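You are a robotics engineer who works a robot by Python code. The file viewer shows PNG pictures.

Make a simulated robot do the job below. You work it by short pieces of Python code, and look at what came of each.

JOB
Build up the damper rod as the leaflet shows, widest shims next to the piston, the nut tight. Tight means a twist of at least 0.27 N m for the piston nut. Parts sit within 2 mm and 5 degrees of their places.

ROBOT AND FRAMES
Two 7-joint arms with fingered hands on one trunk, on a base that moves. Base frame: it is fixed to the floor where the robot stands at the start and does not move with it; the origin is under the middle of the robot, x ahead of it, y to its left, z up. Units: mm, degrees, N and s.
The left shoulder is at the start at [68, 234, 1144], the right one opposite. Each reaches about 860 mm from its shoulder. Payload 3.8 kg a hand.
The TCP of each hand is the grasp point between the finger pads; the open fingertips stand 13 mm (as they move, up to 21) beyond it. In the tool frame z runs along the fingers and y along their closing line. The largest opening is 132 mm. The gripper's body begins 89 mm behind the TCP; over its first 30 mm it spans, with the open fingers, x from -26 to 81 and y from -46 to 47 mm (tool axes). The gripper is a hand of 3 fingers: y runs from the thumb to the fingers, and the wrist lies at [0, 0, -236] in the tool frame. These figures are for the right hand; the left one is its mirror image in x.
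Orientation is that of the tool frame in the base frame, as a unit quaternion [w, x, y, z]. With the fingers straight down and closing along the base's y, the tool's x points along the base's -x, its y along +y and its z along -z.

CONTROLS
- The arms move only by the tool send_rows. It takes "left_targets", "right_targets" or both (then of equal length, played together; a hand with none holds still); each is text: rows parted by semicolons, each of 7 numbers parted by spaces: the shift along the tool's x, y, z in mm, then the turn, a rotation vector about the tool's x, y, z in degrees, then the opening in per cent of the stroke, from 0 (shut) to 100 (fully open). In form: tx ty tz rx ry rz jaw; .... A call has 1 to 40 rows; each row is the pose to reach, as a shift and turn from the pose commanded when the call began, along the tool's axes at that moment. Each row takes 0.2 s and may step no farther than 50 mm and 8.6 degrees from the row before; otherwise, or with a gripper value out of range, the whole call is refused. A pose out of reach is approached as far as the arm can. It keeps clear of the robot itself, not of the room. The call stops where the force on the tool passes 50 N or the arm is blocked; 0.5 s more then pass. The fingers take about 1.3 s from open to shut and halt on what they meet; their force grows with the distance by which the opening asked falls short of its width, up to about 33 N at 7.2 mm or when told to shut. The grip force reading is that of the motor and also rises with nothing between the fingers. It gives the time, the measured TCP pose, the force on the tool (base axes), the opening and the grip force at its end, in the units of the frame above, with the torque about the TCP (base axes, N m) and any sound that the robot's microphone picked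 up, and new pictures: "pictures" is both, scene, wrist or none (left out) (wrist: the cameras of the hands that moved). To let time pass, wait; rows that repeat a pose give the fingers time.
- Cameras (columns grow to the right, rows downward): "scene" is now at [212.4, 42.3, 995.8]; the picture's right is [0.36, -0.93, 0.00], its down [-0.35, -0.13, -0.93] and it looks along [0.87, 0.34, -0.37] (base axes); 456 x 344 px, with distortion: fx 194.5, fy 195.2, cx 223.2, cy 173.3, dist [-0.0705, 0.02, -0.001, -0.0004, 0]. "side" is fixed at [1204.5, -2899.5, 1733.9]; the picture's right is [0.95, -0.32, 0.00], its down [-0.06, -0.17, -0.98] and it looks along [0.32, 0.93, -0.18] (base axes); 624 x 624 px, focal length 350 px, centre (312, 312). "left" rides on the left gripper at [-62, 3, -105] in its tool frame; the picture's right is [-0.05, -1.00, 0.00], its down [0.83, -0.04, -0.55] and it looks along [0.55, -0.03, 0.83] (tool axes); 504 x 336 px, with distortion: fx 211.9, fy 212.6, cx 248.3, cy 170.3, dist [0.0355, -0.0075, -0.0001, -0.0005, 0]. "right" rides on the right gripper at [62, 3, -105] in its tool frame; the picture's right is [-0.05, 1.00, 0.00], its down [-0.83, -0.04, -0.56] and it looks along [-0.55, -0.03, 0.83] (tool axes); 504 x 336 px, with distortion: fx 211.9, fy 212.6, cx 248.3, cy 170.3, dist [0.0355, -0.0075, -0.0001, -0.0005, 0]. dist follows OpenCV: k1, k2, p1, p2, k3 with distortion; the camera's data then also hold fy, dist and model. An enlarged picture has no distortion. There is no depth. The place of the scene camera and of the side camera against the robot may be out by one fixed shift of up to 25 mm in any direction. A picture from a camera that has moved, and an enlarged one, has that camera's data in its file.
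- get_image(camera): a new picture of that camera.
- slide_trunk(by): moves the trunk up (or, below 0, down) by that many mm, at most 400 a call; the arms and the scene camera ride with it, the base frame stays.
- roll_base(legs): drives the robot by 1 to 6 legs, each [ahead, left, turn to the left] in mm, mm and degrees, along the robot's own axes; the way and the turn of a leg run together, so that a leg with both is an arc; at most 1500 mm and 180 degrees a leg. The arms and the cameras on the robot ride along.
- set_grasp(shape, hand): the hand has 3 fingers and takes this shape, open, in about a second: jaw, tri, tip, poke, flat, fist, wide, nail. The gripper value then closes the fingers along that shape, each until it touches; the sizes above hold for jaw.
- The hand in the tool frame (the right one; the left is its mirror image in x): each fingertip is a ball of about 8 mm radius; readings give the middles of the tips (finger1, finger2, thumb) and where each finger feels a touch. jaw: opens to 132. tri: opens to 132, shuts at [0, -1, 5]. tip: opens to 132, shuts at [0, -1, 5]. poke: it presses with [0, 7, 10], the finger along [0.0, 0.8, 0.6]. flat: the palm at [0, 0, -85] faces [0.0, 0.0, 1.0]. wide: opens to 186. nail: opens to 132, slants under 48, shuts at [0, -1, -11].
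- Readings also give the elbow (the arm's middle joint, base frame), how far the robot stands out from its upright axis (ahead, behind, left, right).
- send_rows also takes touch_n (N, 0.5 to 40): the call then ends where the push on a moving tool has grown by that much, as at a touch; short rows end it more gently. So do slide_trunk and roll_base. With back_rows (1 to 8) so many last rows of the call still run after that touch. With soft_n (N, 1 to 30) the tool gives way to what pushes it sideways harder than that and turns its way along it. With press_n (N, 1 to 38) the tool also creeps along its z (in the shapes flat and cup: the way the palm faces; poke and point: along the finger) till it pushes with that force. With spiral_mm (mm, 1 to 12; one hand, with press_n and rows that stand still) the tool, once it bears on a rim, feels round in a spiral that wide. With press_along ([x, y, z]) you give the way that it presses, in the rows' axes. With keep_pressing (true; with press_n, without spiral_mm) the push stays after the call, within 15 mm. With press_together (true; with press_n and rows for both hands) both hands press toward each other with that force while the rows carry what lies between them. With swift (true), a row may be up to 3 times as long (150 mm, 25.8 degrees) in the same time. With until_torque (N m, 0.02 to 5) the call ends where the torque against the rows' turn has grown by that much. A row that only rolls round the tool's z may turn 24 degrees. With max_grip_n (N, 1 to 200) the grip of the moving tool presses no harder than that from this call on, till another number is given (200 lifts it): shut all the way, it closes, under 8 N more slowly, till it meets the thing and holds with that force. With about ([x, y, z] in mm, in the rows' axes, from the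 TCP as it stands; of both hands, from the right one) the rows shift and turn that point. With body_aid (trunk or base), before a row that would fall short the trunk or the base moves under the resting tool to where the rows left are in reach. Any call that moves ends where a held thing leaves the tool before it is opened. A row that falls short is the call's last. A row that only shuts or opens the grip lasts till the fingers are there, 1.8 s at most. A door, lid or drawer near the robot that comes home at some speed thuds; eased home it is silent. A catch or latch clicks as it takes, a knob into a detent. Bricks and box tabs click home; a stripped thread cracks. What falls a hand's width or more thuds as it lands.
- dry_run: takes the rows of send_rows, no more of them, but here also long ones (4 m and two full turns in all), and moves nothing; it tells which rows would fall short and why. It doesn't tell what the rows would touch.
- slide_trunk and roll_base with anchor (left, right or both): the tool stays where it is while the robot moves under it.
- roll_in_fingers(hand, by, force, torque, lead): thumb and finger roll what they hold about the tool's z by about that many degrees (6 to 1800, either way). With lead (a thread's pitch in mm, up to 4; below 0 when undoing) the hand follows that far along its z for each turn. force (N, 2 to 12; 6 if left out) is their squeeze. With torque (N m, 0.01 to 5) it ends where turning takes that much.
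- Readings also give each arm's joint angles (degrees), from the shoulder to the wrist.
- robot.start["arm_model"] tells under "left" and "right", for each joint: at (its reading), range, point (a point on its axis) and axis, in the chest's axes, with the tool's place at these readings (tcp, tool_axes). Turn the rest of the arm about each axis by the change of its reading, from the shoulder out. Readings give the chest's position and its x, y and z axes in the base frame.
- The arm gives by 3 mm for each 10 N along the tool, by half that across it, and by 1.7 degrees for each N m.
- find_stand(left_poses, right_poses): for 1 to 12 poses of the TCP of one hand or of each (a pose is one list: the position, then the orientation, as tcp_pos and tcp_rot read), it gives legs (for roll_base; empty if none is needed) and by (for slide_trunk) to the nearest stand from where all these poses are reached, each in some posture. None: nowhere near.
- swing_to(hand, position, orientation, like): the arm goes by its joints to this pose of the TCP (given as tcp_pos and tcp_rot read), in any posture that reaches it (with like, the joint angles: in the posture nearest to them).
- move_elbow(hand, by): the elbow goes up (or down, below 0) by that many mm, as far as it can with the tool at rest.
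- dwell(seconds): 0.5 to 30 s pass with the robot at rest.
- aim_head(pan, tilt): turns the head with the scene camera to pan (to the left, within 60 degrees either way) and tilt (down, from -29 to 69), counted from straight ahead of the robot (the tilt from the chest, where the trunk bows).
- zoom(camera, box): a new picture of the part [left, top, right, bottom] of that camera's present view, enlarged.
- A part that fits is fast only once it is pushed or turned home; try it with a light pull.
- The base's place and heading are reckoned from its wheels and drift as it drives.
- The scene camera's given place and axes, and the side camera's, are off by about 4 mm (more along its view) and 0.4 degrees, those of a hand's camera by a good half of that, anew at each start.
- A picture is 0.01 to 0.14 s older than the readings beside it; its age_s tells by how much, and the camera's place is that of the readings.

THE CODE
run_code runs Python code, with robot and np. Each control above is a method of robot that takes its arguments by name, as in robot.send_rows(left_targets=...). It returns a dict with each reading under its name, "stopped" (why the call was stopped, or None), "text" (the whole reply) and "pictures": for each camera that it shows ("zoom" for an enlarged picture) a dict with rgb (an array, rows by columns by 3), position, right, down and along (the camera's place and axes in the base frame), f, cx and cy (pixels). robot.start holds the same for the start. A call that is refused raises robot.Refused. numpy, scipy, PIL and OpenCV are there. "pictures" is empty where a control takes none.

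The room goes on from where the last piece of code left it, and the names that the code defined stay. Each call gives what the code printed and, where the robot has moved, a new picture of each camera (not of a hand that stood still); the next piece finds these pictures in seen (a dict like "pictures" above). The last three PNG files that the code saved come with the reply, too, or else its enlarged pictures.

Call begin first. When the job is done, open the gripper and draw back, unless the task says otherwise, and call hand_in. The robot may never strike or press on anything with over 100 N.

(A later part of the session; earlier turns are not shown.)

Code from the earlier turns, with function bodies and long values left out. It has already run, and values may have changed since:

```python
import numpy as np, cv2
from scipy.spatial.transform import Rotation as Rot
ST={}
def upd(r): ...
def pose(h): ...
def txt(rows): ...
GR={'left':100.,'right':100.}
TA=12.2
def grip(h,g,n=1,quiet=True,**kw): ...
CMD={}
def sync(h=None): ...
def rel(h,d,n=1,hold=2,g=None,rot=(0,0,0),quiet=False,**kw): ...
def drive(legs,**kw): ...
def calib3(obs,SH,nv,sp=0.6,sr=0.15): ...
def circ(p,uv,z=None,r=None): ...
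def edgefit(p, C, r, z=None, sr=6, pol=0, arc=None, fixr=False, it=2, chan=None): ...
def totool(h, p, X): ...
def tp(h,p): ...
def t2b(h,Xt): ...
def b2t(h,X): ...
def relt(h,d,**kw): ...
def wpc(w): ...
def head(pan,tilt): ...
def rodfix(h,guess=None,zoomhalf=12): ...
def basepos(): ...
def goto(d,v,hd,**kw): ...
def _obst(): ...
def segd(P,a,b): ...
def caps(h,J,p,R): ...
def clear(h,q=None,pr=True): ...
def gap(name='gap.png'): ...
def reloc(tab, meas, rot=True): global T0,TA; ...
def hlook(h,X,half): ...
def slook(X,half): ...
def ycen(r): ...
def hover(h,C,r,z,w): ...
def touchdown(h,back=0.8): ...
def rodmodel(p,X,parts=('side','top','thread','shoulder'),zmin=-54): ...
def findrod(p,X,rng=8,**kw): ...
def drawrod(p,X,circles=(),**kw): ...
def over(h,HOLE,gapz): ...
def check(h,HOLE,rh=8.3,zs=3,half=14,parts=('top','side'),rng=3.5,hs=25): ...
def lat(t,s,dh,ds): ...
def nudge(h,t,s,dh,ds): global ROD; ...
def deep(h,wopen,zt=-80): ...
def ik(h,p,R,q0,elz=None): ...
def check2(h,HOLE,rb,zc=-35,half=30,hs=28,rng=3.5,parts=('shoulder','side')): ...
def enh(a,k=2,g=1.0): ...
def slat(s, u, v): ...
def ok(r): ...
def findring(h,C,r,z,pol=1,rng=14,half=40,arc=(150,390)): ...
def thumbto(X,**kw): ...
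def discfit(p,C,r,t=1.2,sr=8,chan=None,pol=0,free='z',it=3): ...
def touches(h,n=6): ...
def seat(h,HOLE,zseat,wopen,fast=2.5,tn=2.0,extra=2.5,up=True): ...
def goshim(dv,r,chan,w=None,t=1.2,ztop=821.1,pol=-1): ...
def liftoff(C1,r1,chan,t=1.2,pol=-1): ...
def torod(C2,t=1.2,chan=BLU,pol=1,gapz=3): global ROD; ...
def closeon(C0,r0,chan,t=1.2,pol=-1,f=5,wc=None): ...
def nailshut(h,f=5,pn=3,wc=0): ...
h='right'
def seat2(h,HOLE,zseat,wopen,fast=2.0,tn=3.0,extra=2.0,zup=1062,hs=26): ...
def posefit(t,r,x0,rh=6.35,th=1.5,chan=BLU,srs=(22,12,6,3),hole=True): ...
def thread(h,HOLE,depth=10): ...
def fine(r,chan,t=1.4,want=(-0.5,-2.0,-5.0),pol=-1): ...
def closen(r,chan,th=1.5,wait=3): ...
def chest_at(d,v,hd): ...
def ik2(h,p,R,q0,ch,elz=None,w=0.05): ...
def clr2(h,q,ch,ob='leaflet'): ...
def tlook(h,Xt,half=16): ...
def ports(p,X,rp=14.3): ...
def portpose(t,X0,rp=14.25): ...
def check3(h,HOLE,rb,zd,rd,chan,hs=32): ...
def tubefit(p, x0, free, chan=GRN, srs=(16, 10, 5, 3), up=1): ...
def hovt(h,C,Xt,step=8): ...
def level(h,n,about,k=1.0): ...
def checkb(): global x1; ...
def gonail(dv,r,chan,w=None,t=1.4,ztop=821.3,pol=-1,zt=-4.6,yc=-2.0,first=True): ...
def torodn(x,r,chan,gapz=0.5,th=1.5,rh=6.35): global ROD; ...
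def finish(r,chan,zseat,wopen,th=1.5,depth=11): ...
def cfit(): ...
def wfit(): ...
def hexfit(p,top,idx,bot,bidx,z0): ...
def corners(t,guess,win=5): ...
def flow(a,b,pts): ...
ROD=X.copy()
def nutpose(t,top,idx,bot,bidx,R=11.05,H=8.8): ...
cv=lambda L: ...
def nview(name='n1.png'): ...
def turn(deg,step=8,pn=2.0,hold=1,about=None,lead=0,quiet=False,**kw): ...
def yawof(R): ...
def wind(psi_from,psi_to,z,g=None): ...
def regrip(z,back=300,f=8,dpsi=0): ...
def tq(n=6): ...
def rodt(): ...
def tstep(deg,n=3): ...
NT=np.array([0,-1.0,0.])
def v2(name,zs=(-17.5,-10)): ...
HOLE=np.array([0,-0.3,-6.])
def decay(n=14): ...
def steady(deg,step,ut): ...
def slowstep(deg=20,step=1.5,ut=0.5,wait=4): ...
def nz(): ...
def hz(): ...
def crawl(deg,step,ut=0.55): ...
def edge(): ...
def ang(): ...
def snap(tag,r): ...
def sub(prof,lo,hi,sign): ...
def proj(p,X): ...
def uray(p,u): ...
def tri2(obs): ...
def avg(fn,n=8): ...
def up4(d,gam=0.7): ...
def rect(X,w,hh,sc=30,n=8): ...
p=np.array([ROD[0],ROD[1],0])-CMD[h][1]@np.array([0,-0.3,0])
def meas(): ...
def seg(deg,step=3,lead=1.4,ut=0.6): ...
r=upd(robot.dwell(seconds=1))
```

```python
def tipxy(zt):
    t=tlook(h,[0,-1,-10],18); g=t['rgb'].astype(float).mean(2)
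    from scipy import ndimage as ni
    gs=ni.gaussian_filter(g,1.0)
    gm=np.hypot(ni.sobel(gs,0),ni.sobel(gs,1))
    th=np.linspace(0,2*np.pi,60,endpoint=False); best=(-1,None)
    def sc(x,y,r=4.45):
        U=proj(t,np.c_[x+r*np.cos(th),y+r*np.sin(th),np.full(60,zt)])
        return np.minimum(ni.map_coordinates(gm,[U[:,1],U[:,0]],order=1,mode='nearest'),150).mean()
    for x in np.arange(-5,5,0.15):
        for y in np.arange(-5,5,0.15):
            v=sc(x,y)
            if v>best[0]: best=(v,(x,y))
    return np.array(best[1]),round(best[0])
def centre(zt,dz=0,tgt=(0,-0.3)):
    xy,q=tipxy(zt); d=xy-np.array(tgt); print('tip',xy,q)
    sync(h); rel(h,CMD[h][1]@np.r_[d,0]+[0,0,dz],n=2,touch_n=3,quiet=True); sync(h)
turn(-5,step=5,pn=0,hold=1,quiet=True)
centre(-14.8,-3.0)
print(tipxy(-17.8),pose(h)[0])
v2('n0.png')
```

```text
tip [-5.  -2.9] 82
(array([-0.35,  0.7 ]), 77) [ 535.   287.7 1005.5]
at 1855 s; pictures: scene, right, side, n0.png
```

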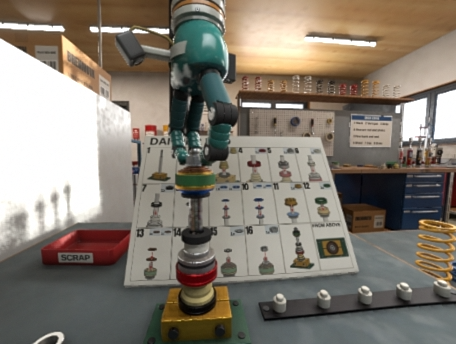

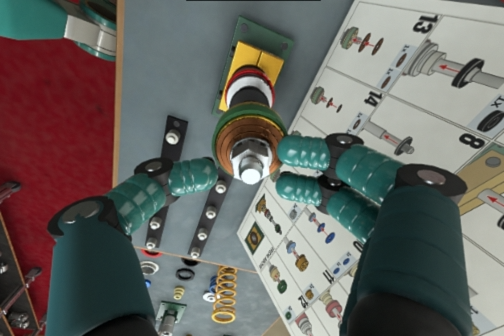

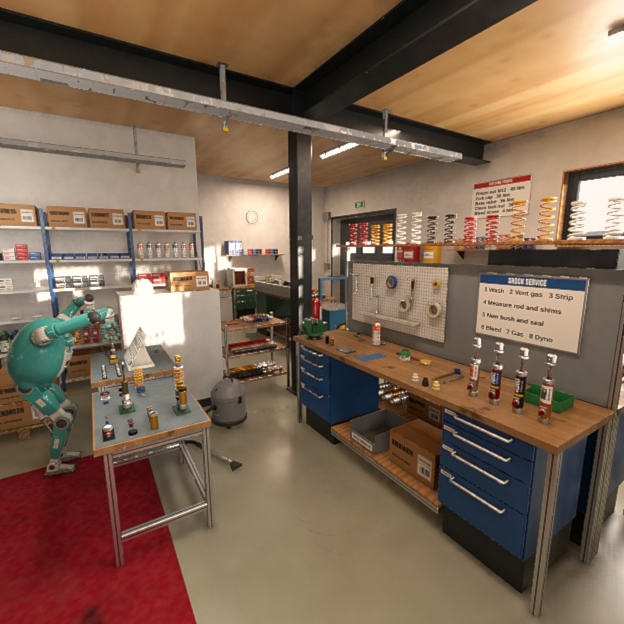

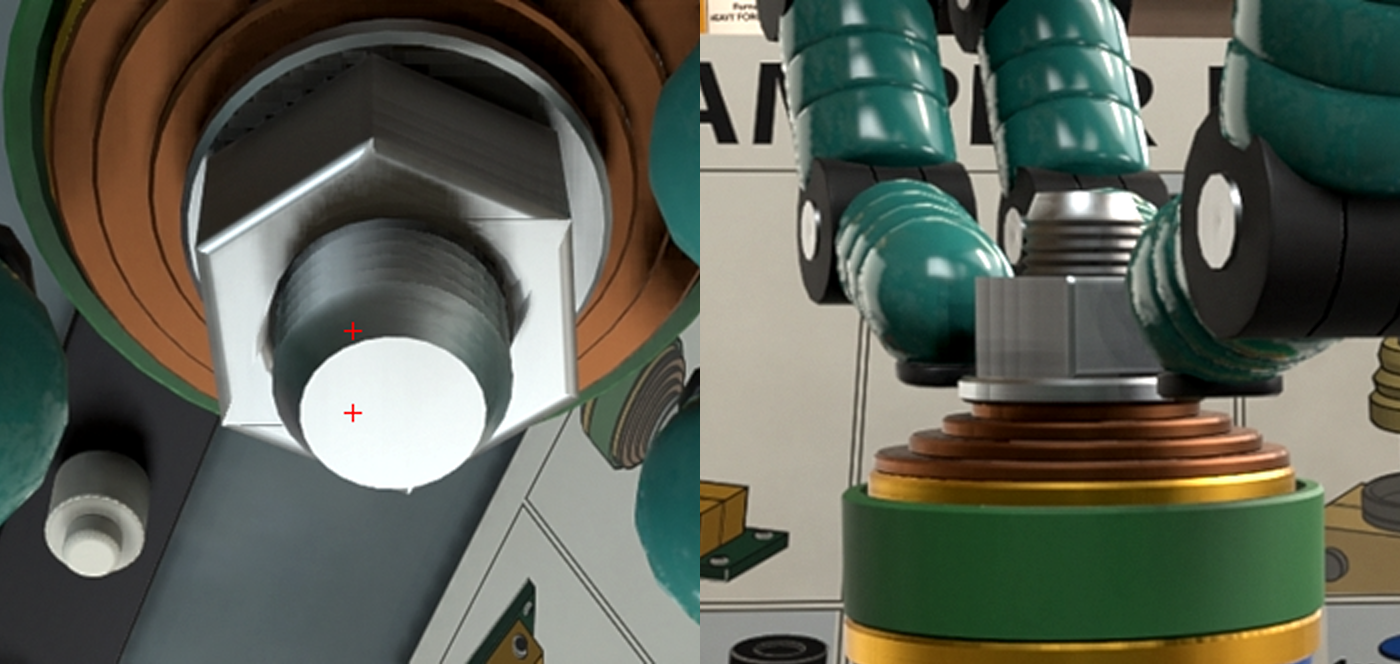

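```python
r=upd(robot.dwell(seconds=1)); print(pose(h)[0],CMD[h][0])
centre(-19.0,1.2)
r=upd(robot.dwell(seconds=1))
print(tipxy(-17.8),pose(h)[0],yawof(pose(h)[1]),pose(h)[1][:,2])
v2('n0.png')
```

```text
[ 534.9  287.8 1005.6] [ 535.   287.7 1005.5]
tip [0.85 1.15] 101
(array([ 1.15, -0.8 ]), 107) [ 537.   288.3 1007.6] -66.26358997547295 [-0.  0. -1.]
at 1858 s; pictures: scene, side, n0.png
```

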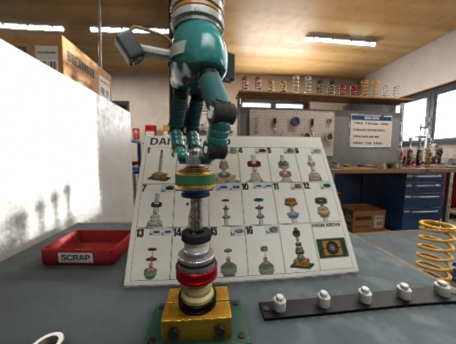

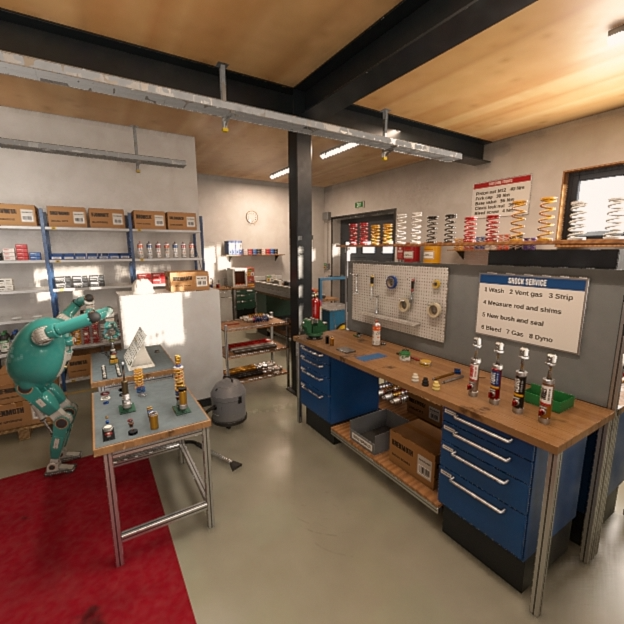

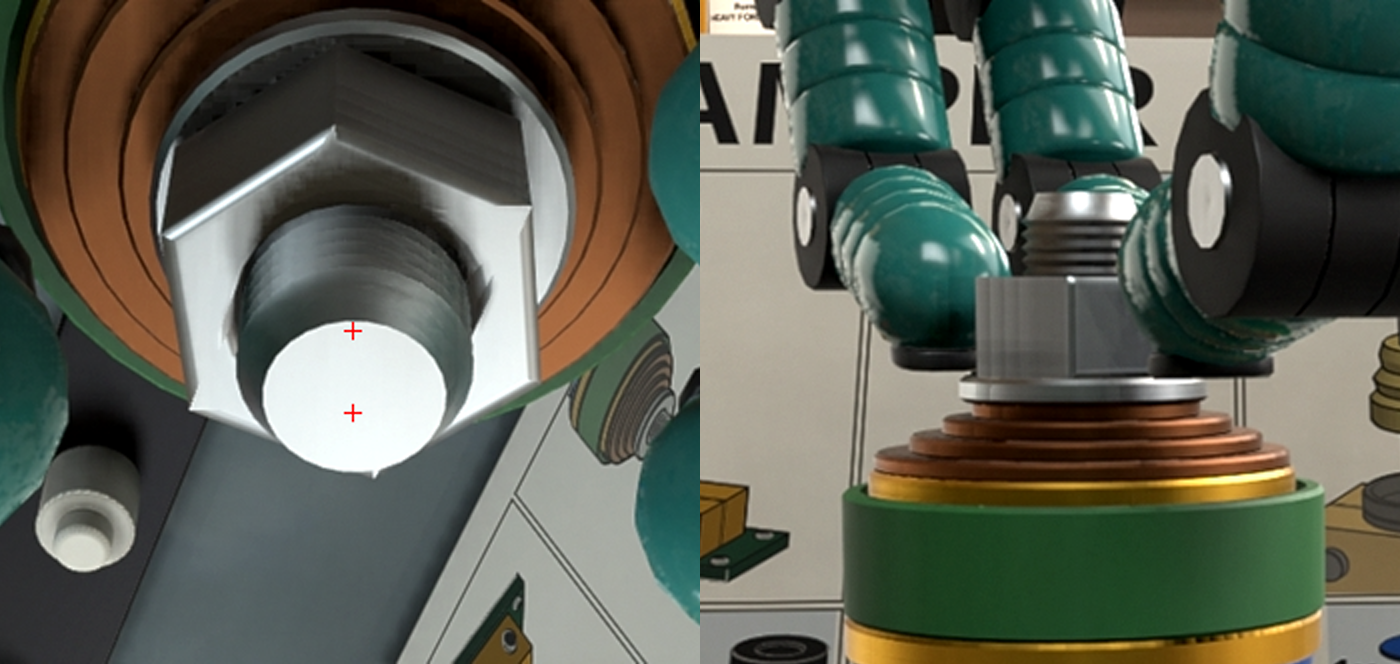

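```python
r=grip(h,0,n=4,max_grip_n=12); r=upd(robot.dwell(seconds=1)); print(r['right_finger_force'],r['right_mean force'],r['right_ft_torque'],r.get('right_touch'),r['right_fingertips'],pose(h)[0])
r=grip(h,0,n=6,max_grip_n=32); r=upd(robot.dwell(seconds=2)); sync(h)
print(r['right_finger_force'],r['right_mean force'],r['right_ft_torque'],r.get('right_touch'),r['right_fingertips'],pose(h)[0])
v2('n0.png')
```

```text
11.6 [0.1, -1.56, 0.06] [0.0, -0.03, -0.03] [[10.5, 8.8, -11.0], [-6.8, 1.1, -6.2], [-0.3, -9.3, -11.5]] [[12.3, 15.1, -11.4], [-12.8, 5.8, -11.9], [0.9, -16.6, -11.6]] [ 537.   287.8 1007.5]
31.8 [-2.44, -5.05, 1.76] [0.09, -0.08, -0.03] [[8.3, 11.0, -5.5], None, [1.8, -8.3, -9.0]] [[12.2, 16.1, -9.7], [-11.7, -4.8, -17.0], [0.5, -14.5, -11.7]] [ 536.   286.8 1006.4]
at 1865 s; pictures: scene, right, side, n0.png
```

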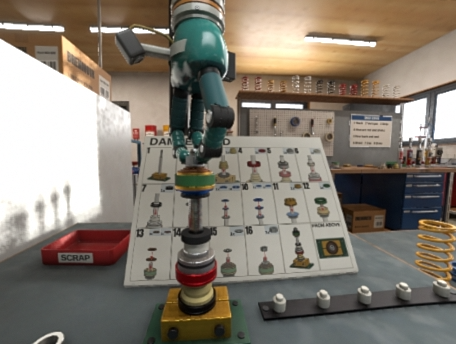

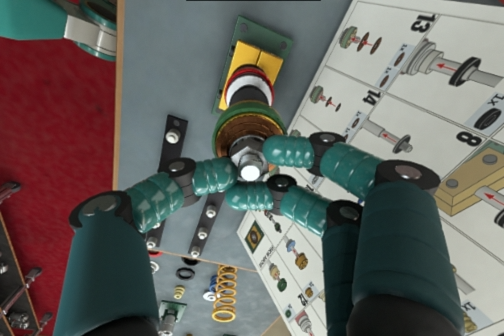

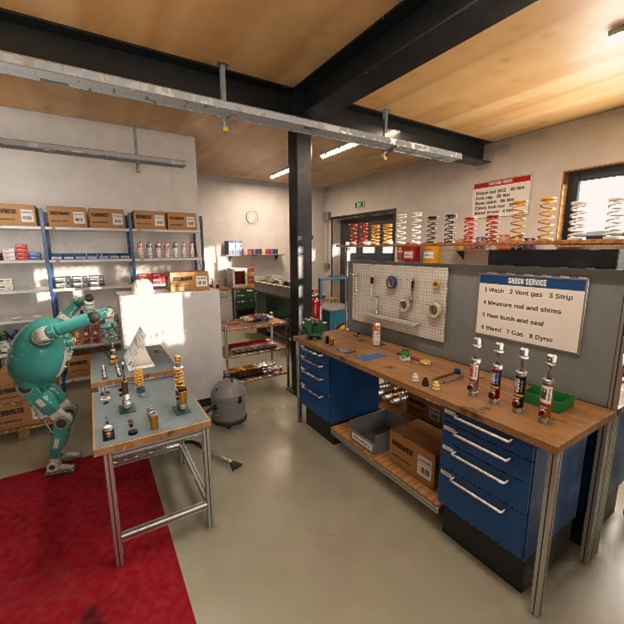

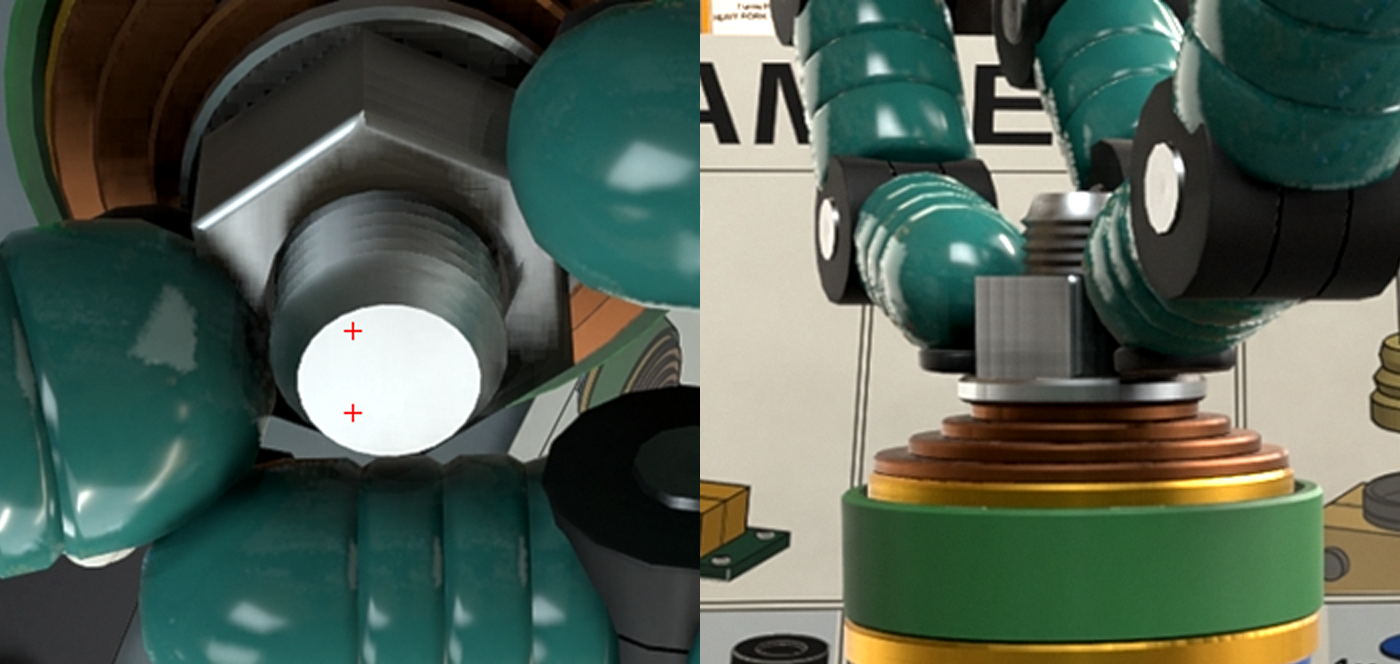

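```python
grip(h,wpc(30),n=4); r=upd(robot.dwell(seconds=1)); sync(h)
print(pose(h)[0])
for i in range(2):
    centre(-17.6,(1007.3-pose(h)[0][2]),tgt=(-1.2,-0.5)); r=upd(robot.dwell(seconds=1)); print(pose(h)[0])
print(tipxy(-17.6))
r=grip(h,0,n=4,max_grip_n=10); r=upd(robot.dwell(seconds=1)); print(r['right_finger_force'],r['right_mean force'],r['right_ft_torque'],r.get('right_touch'),r['right_fingertips'],pose(h)[0])
v2('n0.png')
```

```text
[ 535.5  286.5 1006.8]
tip [2.2  1.45] 141
[ 535.4  290.9 1007.2]
tip [-1.85 -2.6 ] 127
[ 534.5  290.2 1007.2]
(array([-1.55, -1.1 ]), 144)
7.1 [0.12, 0.61, 0.23] [-0.05, 0.0, 0.01] [[7.7, 7.1, -5.4], [-7.1, 6.1, -5.9], [0.7, -9.6, -10.6]] [[12.7, 12.9, -10.1], [-12.0, 10.9, -11.0], [0.8, -16.7, -12.2]] [ 534.6  290.4 1007.2]
at 1875 s; pictures: scene, right, side, n0.png
```

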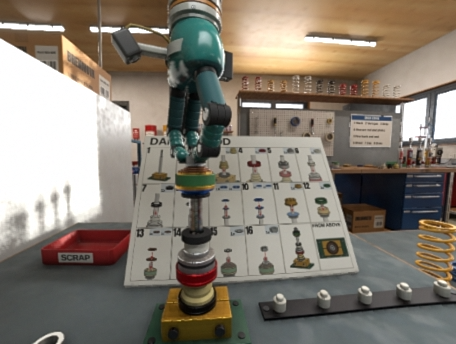

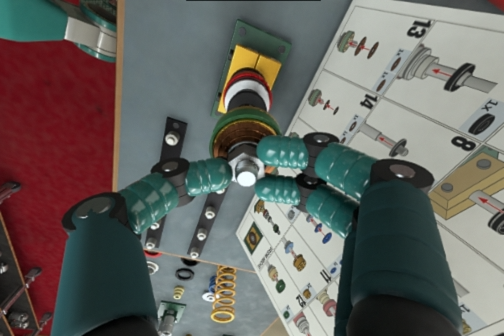

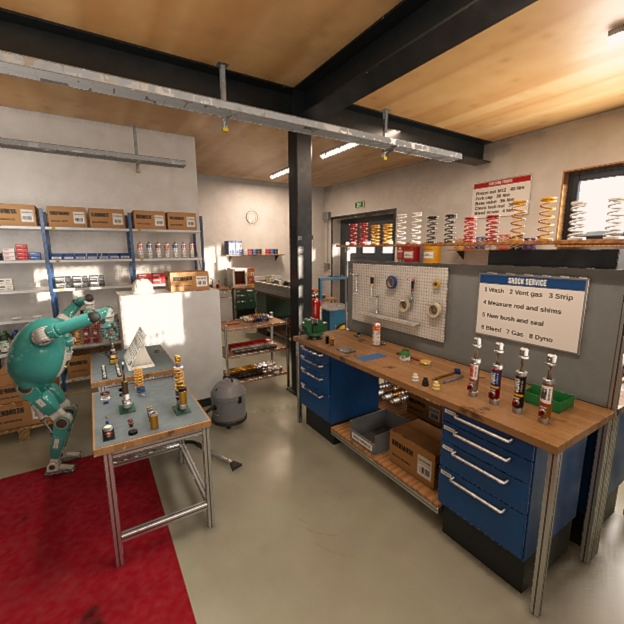

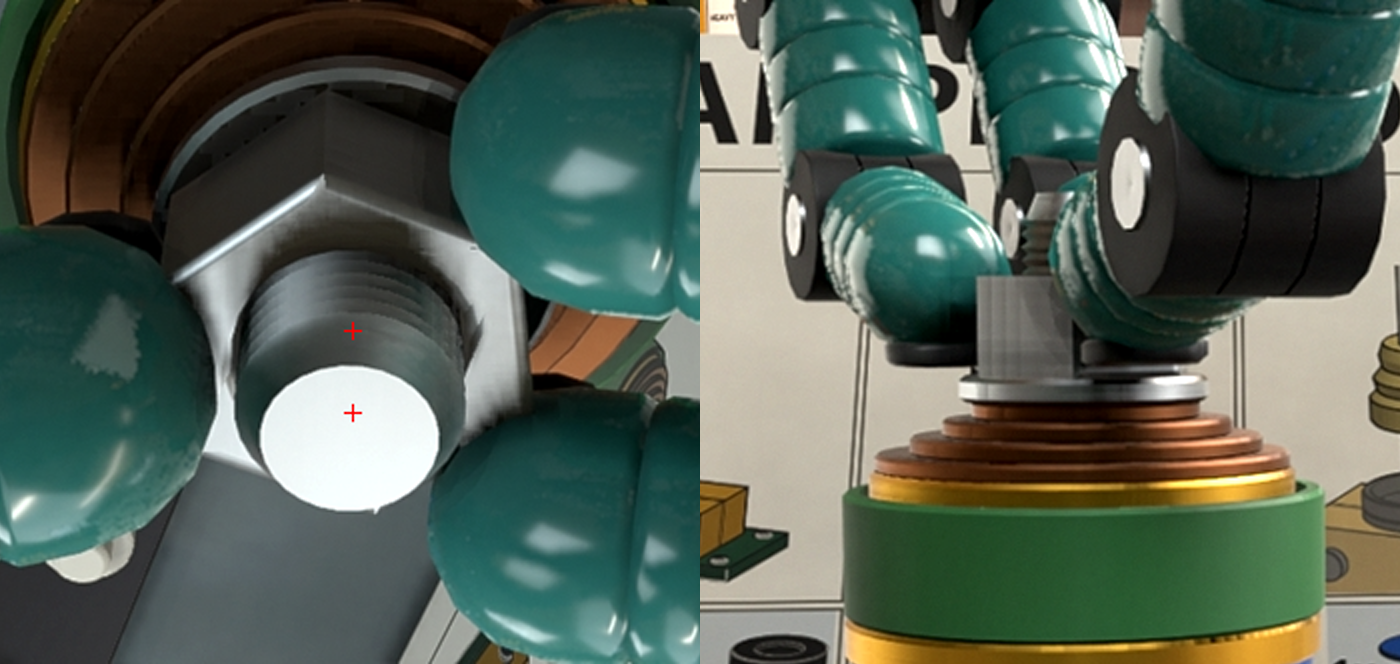

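```python
r=grip(h,0,n=6,max_grip_n=32); r=upd(robot.dwell(seconds=2)); sync(h)
print(r['right_finger_force'],r['right_mean force'],r['right_ft_torque'],r.get('right_touch'),r['right_fingertips'],pose(h)[0])
def seg(deg,step=3,lead=1.4,ut=0.6):
    ax=CMD[h][1].T@np.array([0,0,-1.]); n=max(1,int(round(abs(deg)/step))); rows=[np.r_[ax*lead*deg/360*i/n,ax*deg*i/n,GR[h]] for i in range(1,n+1)]
    r=upd(robot.send_rows(right_targets=txt(rows),about=[float(x) for x in HOLE],until_torque=ut)); sync(h)
    ft=np.array(r['right_fingertips'])
    print(f"psi {yawof(pose(h)[1]):.1f} p {pose(h)[0]} Tz {r['right_ft_torque'][2]} F {r['right_force']} gf {r['right_finger_force']} fy {ft[:,1]} q7 {r['right_joint angles'][6]} stop {r['stopped']} heard {r.get('heard')}")
    r['bad']=bool(r['stopped']) or abs(ft[0,1]-ft[1,1])>8 or r.get('heard')
    return r
ft=np.array(r['right_fingertips'])
if abs(ft[0,1]-ft[1,1])<6:
    for i in range(3):
        r=seg(-15)
        if r['bad']: break
    print(decay(6)[:,1])
v2('n0.png')
```

```text
31.8 [-0.35, 0.76, 0.91] [0.05, -0.05, 0.1] [[7.7, 7.9, -4.1], [-6.6, 6.5, -3.7], [3.5, -10.2, -6.9]] [[12.7, 12.9, -10.1], [-12.0, 10.9, -11.0], [-0.4, -15.4, -12.2]] [ 534.5  290.4 1007.5]
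psi -51.5 p [ 535.1  289.6 1007.5] Tz -0.28 F [3.3, -1.3, 0.5] gf 31.7 fy [ 12.9  10.  -15.4] q7 36.5 stop None heard None
psi -36.6 p [ 535.9  288.6 1008.8] Tz -0.2 F [5.0, -0.1, 0.7] gf 32.2 fy [ 14.1   7.9 -15.4] q7 21.5 stop None heard None
psi -21.2 p [ 537.   288.5 1009.1] Tz -0.15 F [6.0, -3.0, 3.9] gf 32.2 fy [ 14.6   2.1 -14.5] q7 6.2 stop None heard None
[-0.13 -0.08 -0.08 -0.08 -0.03 -0.03]
at 1886 s; pictures: scene, right, side, n0.png
```

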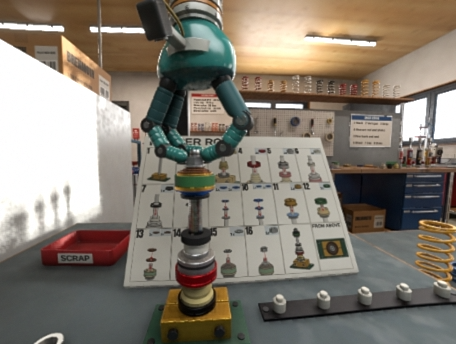

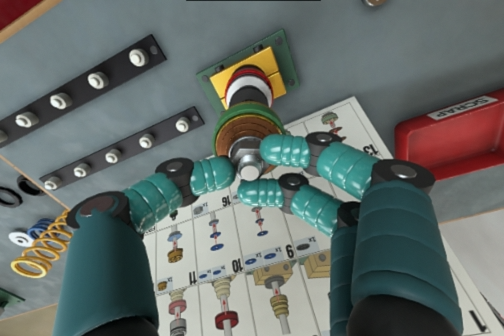

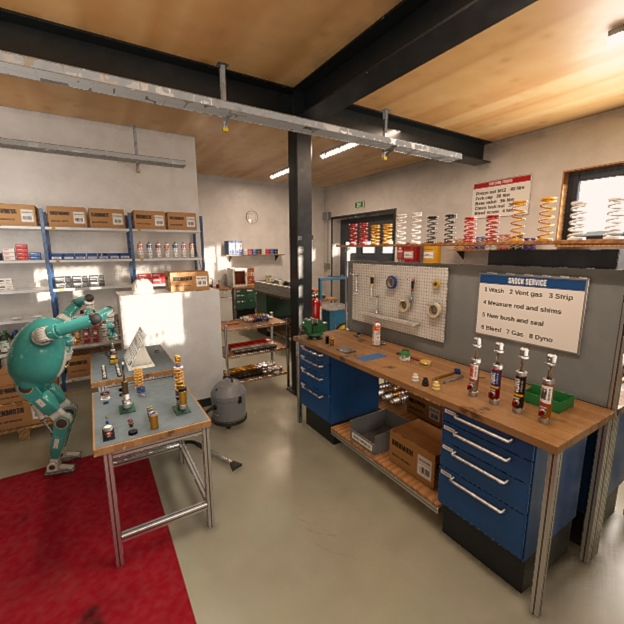

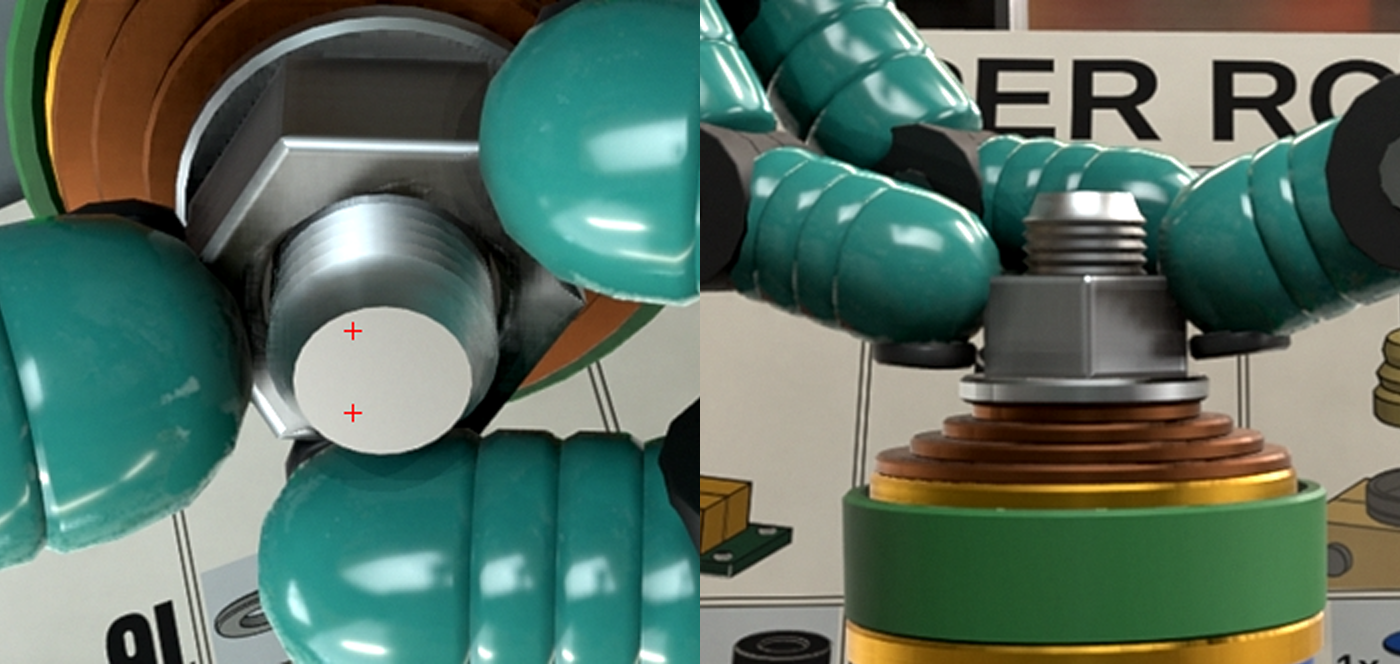

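```python
grip(h,wpc(30),n=4); r=upd(robot.dwell(seconds=1)); sync(h)
def hexang(zt):
    t=tlook(h,[0,-1,-10],18); g=t['rgb'].astype(float).mean(2)
    from scipy import ndimage as ni
    gs=ni.gaussian_filter(g,1.2); gm=np.hypot(ni.sobel(gs,0),ni.sobel(gs,1))
    xy,_=tipxy(zt[0]); best=(-1,None)
    for dz in (-0.6,0,0.6):
      for a in np.arange(-30,30,0.5):
        k=np.radians(a+60*np.arange(7)); C=np.c_[xy[0]+10.8*np.cos(k),xy[1]+10.8*np.sin(k),np.full(7,zt[1]+dz)]
        P_=np.concatenate([C[i]+np.linspace(0.1,0.9,12)[:,None]*(C[i+1]-C[i]) for i in range(6)])
        U=proj(t,P_); v=np.minimum(ni.map_coordinates(gm,[U[:,1],U[:,0]],order=1,mode='nearest'),120).mean()
        if v>best[0]: best=(v,a,dz)
    return best
def toz(z): return z-pose(h)[0][2]
centre(-17.6+(pose(h)[0][2]-1007.3),toz(1007.4),tgt=(-2.0,-0.7)); r=upd(robot.dwell(seconds=1))
print(pose(h)[0],yawof(pose(h)[1]),tipxy(-17.6),hexang((-17.6,-9.4)))
v2('n0.png')
```

```text
tip [1. 1.] 77
[ 532.4  292.5 1005.8] -20.941142471097034 (array([ 4.45, -4.7 ]), 75) (np.float64(41.155202458242826), np.float64(15.0), 0.6)
at 1892 s; pictures: scene, right, side, n0.png
```

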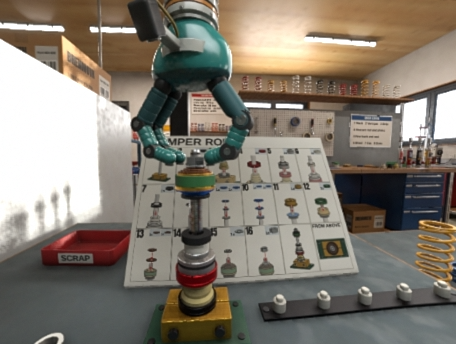

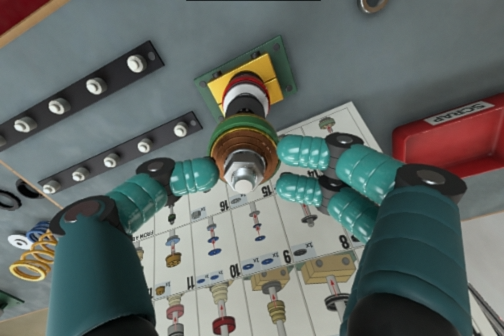

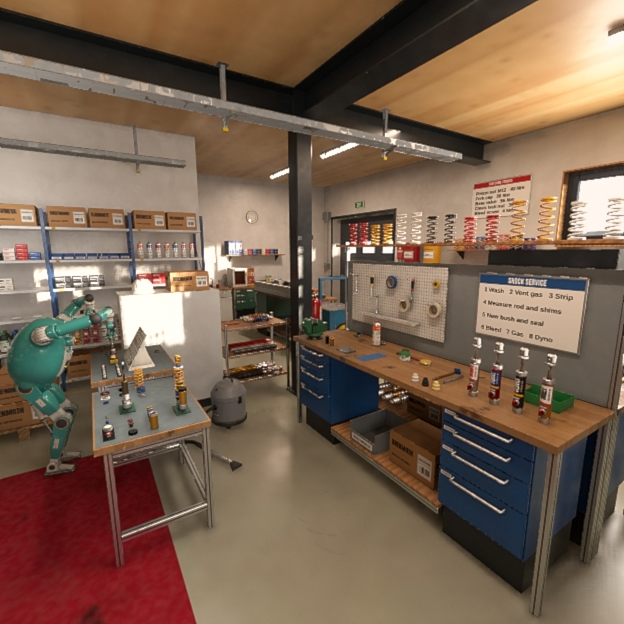

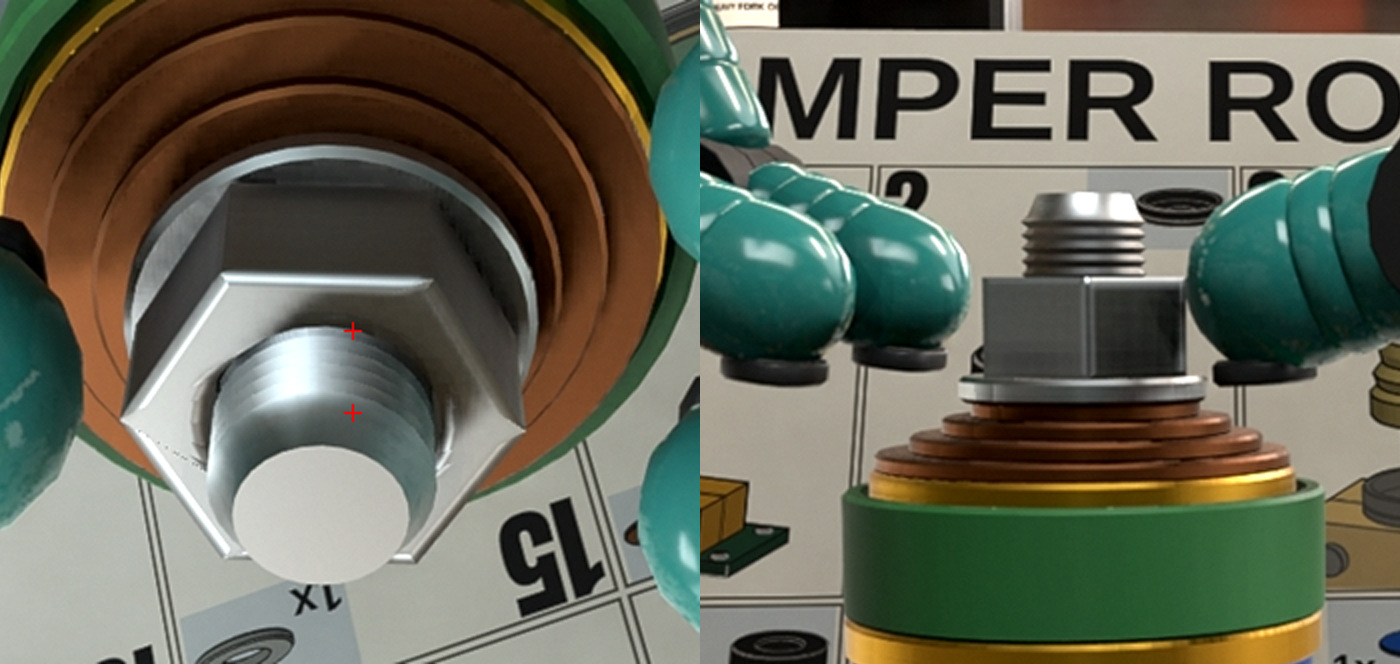

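```python
from scipy import ndimage as ni
def tipxy(zt,R_=7):
    t=tlook(h,[0,-1,-12],20); g=t['rgb'].astype(float).mean(2)
    gs=ni.gaussian_filter(g,1.0); gm=np.hypot(ni.sobel(gs,0),ni.sobel(gs,1))
    th=np.linspace(0,2*np.pi,48,endpoint=False); cs=np.c_[np.cos(th),np.sin(th)]
    inner=np.concatenate([cs[::2]*r_ for r_ in (1,2,3,3.8)])
    def sc(XY):
        def samp(off):
            P_=XY[:,None,:]+off[None]; P_=np.concatenate([P_,np.full(P_.shape[:2]+(1,),zt)],-1); U=proj(t,P_)
            return ni.map_coordinates(gm,[U[...,1],U[...,0]],order=1,mode='nearest')
        return np.minimum(samp(cs*4.5),150).mean(1)-4*np.minimum(samp(inner),60).mean(1)
    a=np.arange(-R_,R_,0.15); XY=np.stack(np.meshgrid(a,a),-1).reshape(-1,2); v=sc(XY); i=np.argmax(v)
    return XY[i],round(v[i])
def hexang(xy,z):
    t=tlook(h,[0,-1,-10],18); g=t['rgb'].astype(float).mean(2)
    gs=ni.gaussian_filter(g,1.2); gm=np.hypot(ni.sobel(gs,0),ni.sobel(gs,1)); best=(-1,None)
    for dz in (-1,-0.5,0,0.5,1):
      for a in np.arange(-30,30,0.5):
        k=np.radians(a+60*np.arange(7)); C=np.c_[xy[0]+10.8*np.cos(k),xy[1]+10.8*np.sin(k),np.full(7,z+dz)]
        P_=np.concatenate([C[i]+np.linspace(0.1,0.9,12)[:,None]*(C[i+1]-C[i]) for i in range(6)])
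        U=proj(t,P_); v=np.minimum(ni.map_coordinates(gm,[U[:,1],U[:,0]],order=1,mode='nearest'),120).mean()
        if v>best[0]: best=(round(float(v)),float(a),dz)
    return best
ZTIP=1024.9
def servo(z,tgt,it=4,gain=0.75):
    for i in range(it):
        upd(robot.dwell(seconds=0.5)); zc=pose(h)[0][2]
        xy,q=tipxy(zc-ZTIP); d=xy-np.array(tgt); dz=z-zc
        print('  tip',xy,q,'p',pose(h)[0])
        if q<30: print('lost'); return None
        if np.abs(d).max()<0.35 and abs(dz)<0.3: break
        if i<it-1: sync(h); rel(h,gain*(CMD[h][1]@np.r_[d,0]+[0,0,dz]),n=2,quiet=True)
    sync(h); return xy
rel(h,[0,0,2.5],n=2,quiet=True); sync(h)
xy=servo(1008.5,(-2,-0.7),it=3)
if xy is not None:
    print(hexang(xy,pose(h)[0][2]-ZTIP+8.2))
    turn(95,step=8,pn=0,hold=2,touch_n=5,quiet=True,about=np.r_[xy,0]); sync(h)
    xy=servo(1007.3,(-2,-0.7),it=5); print(hexang(xy,pose(h)[0][2]-ZTIP+8.2),yawof(pose(h)[1]))
v2('n0.png')
```

```text
tip [-4.45 -1.9 ] 100 p [ 533.1  291.5 1007.1]
  tip [-3.25 -1.15] 91 p [ 531.9  290.  1008.3]
  tip [-2.65 -1.45] 90 p [ 533.8  291.8 1008.7]
(88, -25.5, 0)
  tip [-3.55 -4.3 ] 124 p [ 539.2  291.7 1009.4]
  tip [-2.35 -2.35] 123 p [ 537.1  291.2 1007.8]
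  tip [-2.5  -0.55] 114 p [ 534.5  290.  1007.9]
  tip [-1.45 -0.4 ] 125 p [ 535.   292.2 1005.5]
  tip [-2.35 -0.4 ] 113 p [ 534.5  289.9 1008.3]
(87, -1.0, -0.5) -115.94391504999943
at 1905 s; pictures: scene, right, side, n0.png
```

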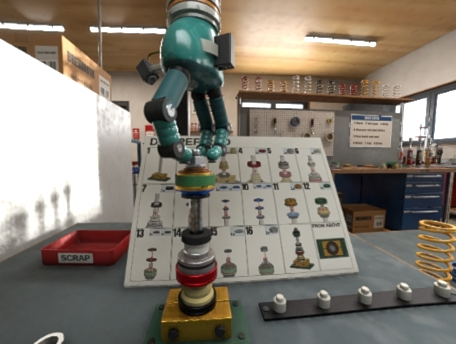

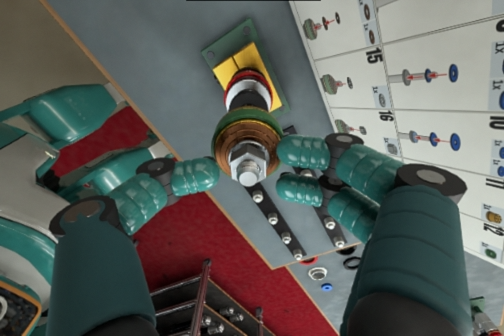

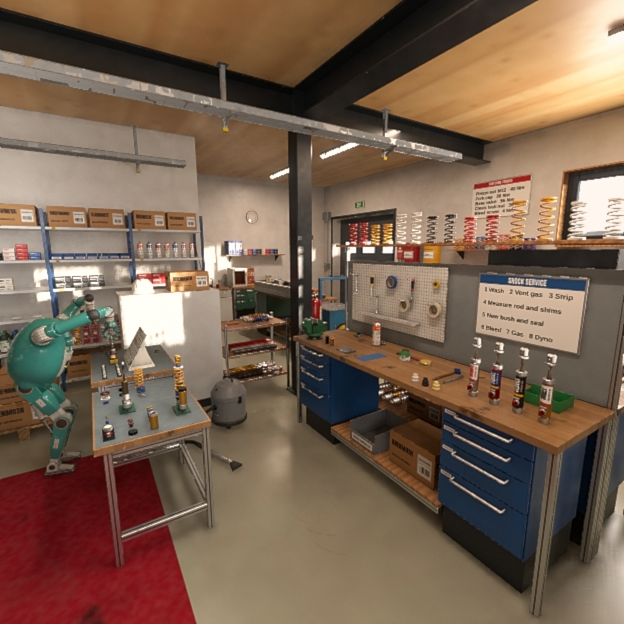

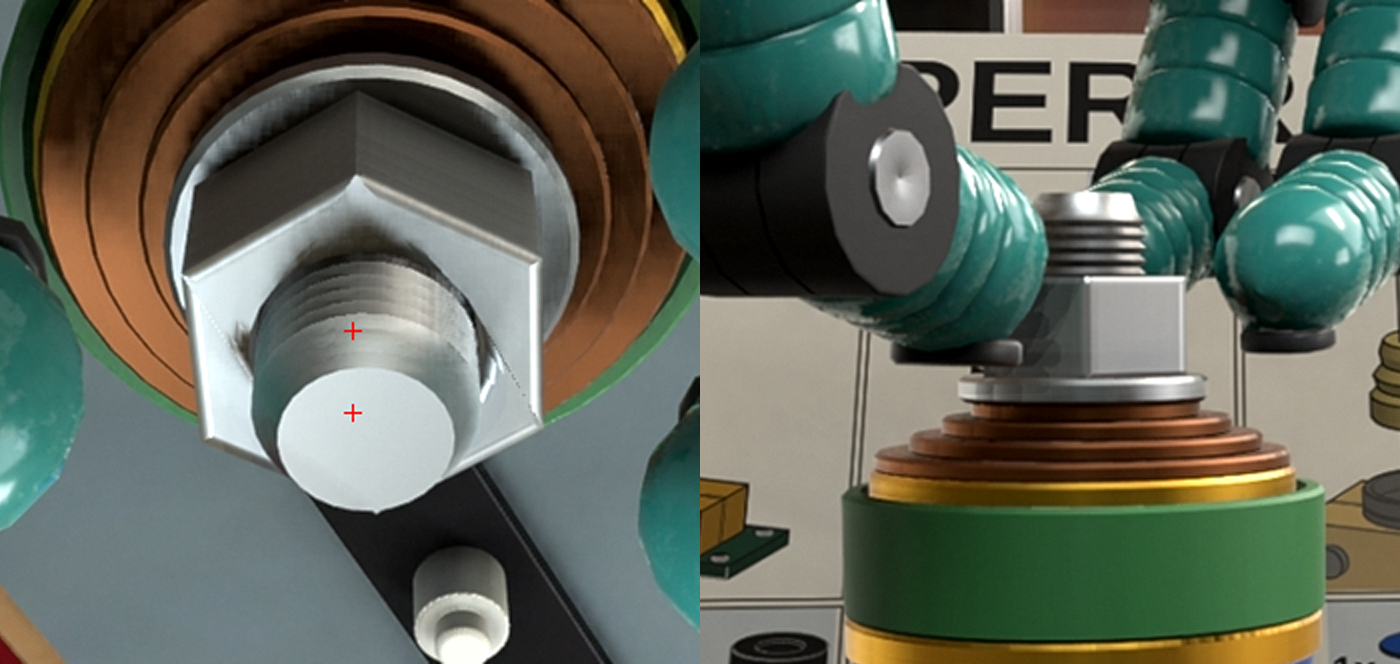

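```python
for i in range(5):
    zc=pose(h)[0][2]
    if zc<1007.45: break
    rel(h,[0,0,-0.4],n=2,quiet=True); upd(robot.dwell(seconds=0.5)); sync(h); print(pose(h)[0],tipxy(pose(h)[0][2]-ZTIP),ST['chest position'])
v2('n0.png')
```

```text
[ 534.5  289.9 1008.3] (array([-2.5, -0.4]), 116) [131.2, 204.8, 1127.0]
[ 534.5  289.9 1008.3] (array([-2.5, -0.4]), 118) [131.2, 204.8, 1127.0]
[ 535.9  291.5 1008.5] (array([-2.95, -1.3 ]), 103) [131.2, 204.8, 1127.0]
[ 535.9  290.6 1007.1] (array([-2.8, -1.3]), 109) [131.2, 204.8, 1127.0]
at 1910 s; pictures: scene, side, n0.png
```

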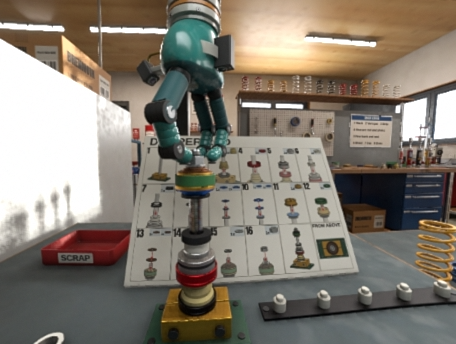

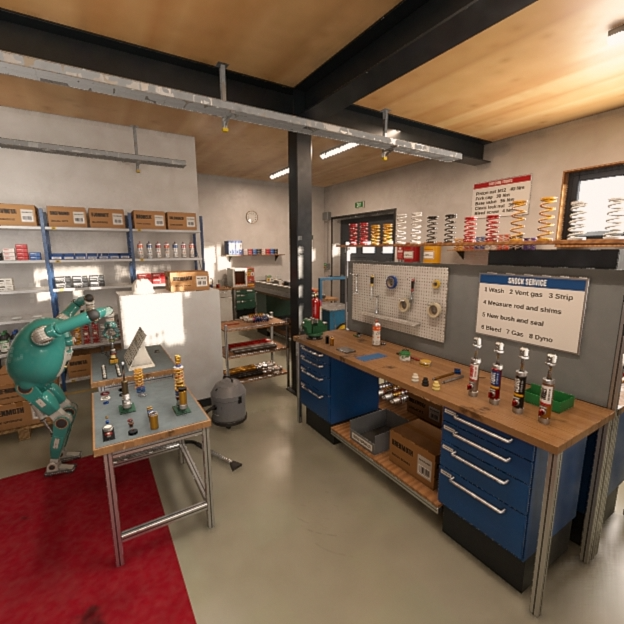

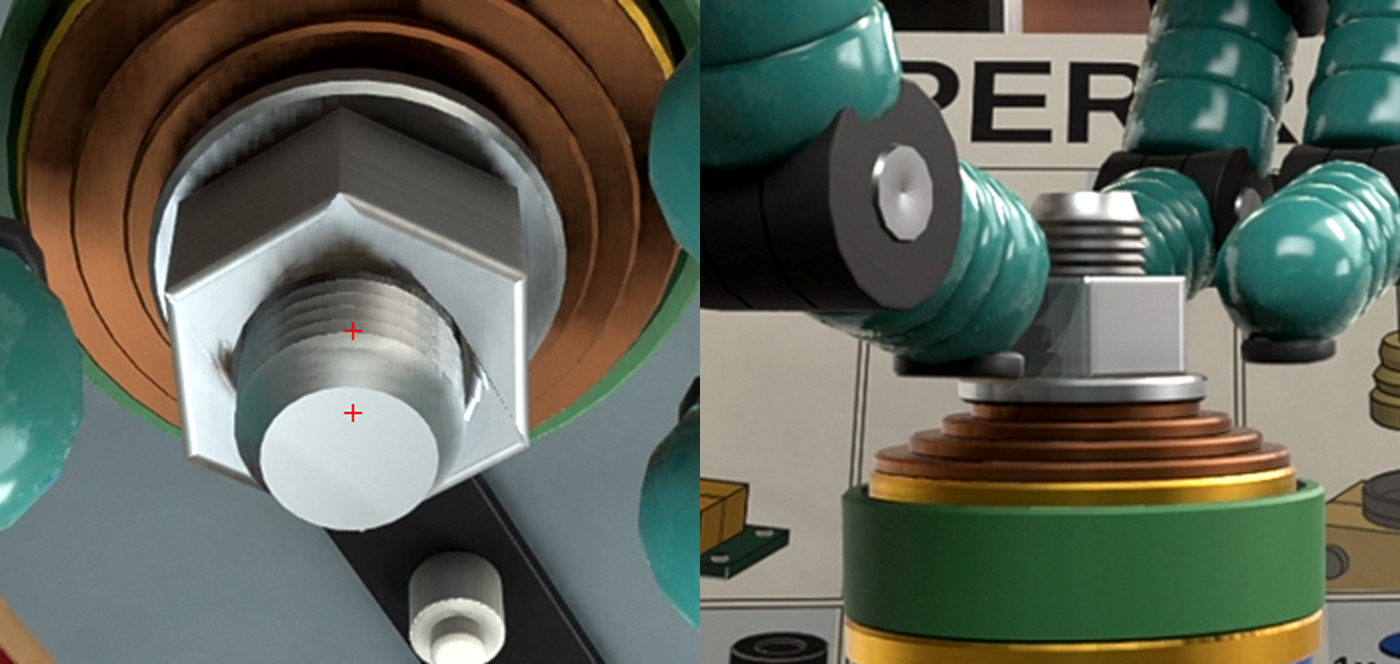

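```python
def st(r): print(r['right_finger_force'],r.get('right_mean force'),r['right_ft_torque'],r.get('right_touch'),r['right_fingertips'],pose(h)[0])
r=grip(h,0,n=4,max_grip_n=10); r=upd(robot.dwell(seconds=1)); st(r)
ft=np.array(r['right_fingertips'])
if abs(ft[0,1]-ft[1,1])<6:
    r=grip(h,0,n=6,max_grip_n=32); r=upd(robot.dwell(seconds=2)); sync(h); st(r)
    ft=np.array(r['right_fingertips'])
    if abs(ft[0,1]-ft[1,1])<7:
        for i in range(3):
            r=seg(-10,step=0.4)
            if r['bad']: break
        print(decay(6)[:,1])
v2('n0.png')
```

```text
10.5 [1.82, 2.29, 0.08] [-0.06, -0.05, -0.03] [[7.1, 4.0, -1.5], [-7.1, 7.9, -4.5], [-0.1, -10.2, -10.8]] [[12.6, 9.3, -10.0], [-11.5, 12.4, -11.2], [0.7, -16.3, -11.1]] [ 536.4  291.  1007.3]
31.7 [1.53, 2.3, 0.74] [-0.01, -0.11, -0.02] [[6.6, 4.5, -2.3], [-7.5, 7.9, -3.1], [-0.9, -9.7, -7.3]] [[12.2, 9.2, -9.5], [-12.9, 12.7, -9.9], [0.7, -16.3, -11.1]] [ 535.   291.3 1008.2]
psi -106.8 p [ 534.9  291.2 1008.1] Tz -0.28 F [1.9, 1.5, 2.6] gf 31.8 fy [ 10.1  12.7 -16.3] q7 90.3 stop None heard None
psi -96.7 p [ 534.8  291.3 1008.2] Tz -0.3 F [0.3, 3.0, 2.8] gf 31.6 fy [ 10.1  12.7 -16.3] q7 80.4 stop None heard None
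psi -86.4 p [ 534.7  291.4 1008.3] Tz -0.24 F [-0.8, 2.4, 2.3] gf 31.9 fy [ 10.1  12.7 -16.3] q7 70.5 stop None heard None
[-0.21 -0.14 -0.1  -0.08 -0.04 -0.03]
at 1935 s; pictures: scene, right, side, n0.png
```

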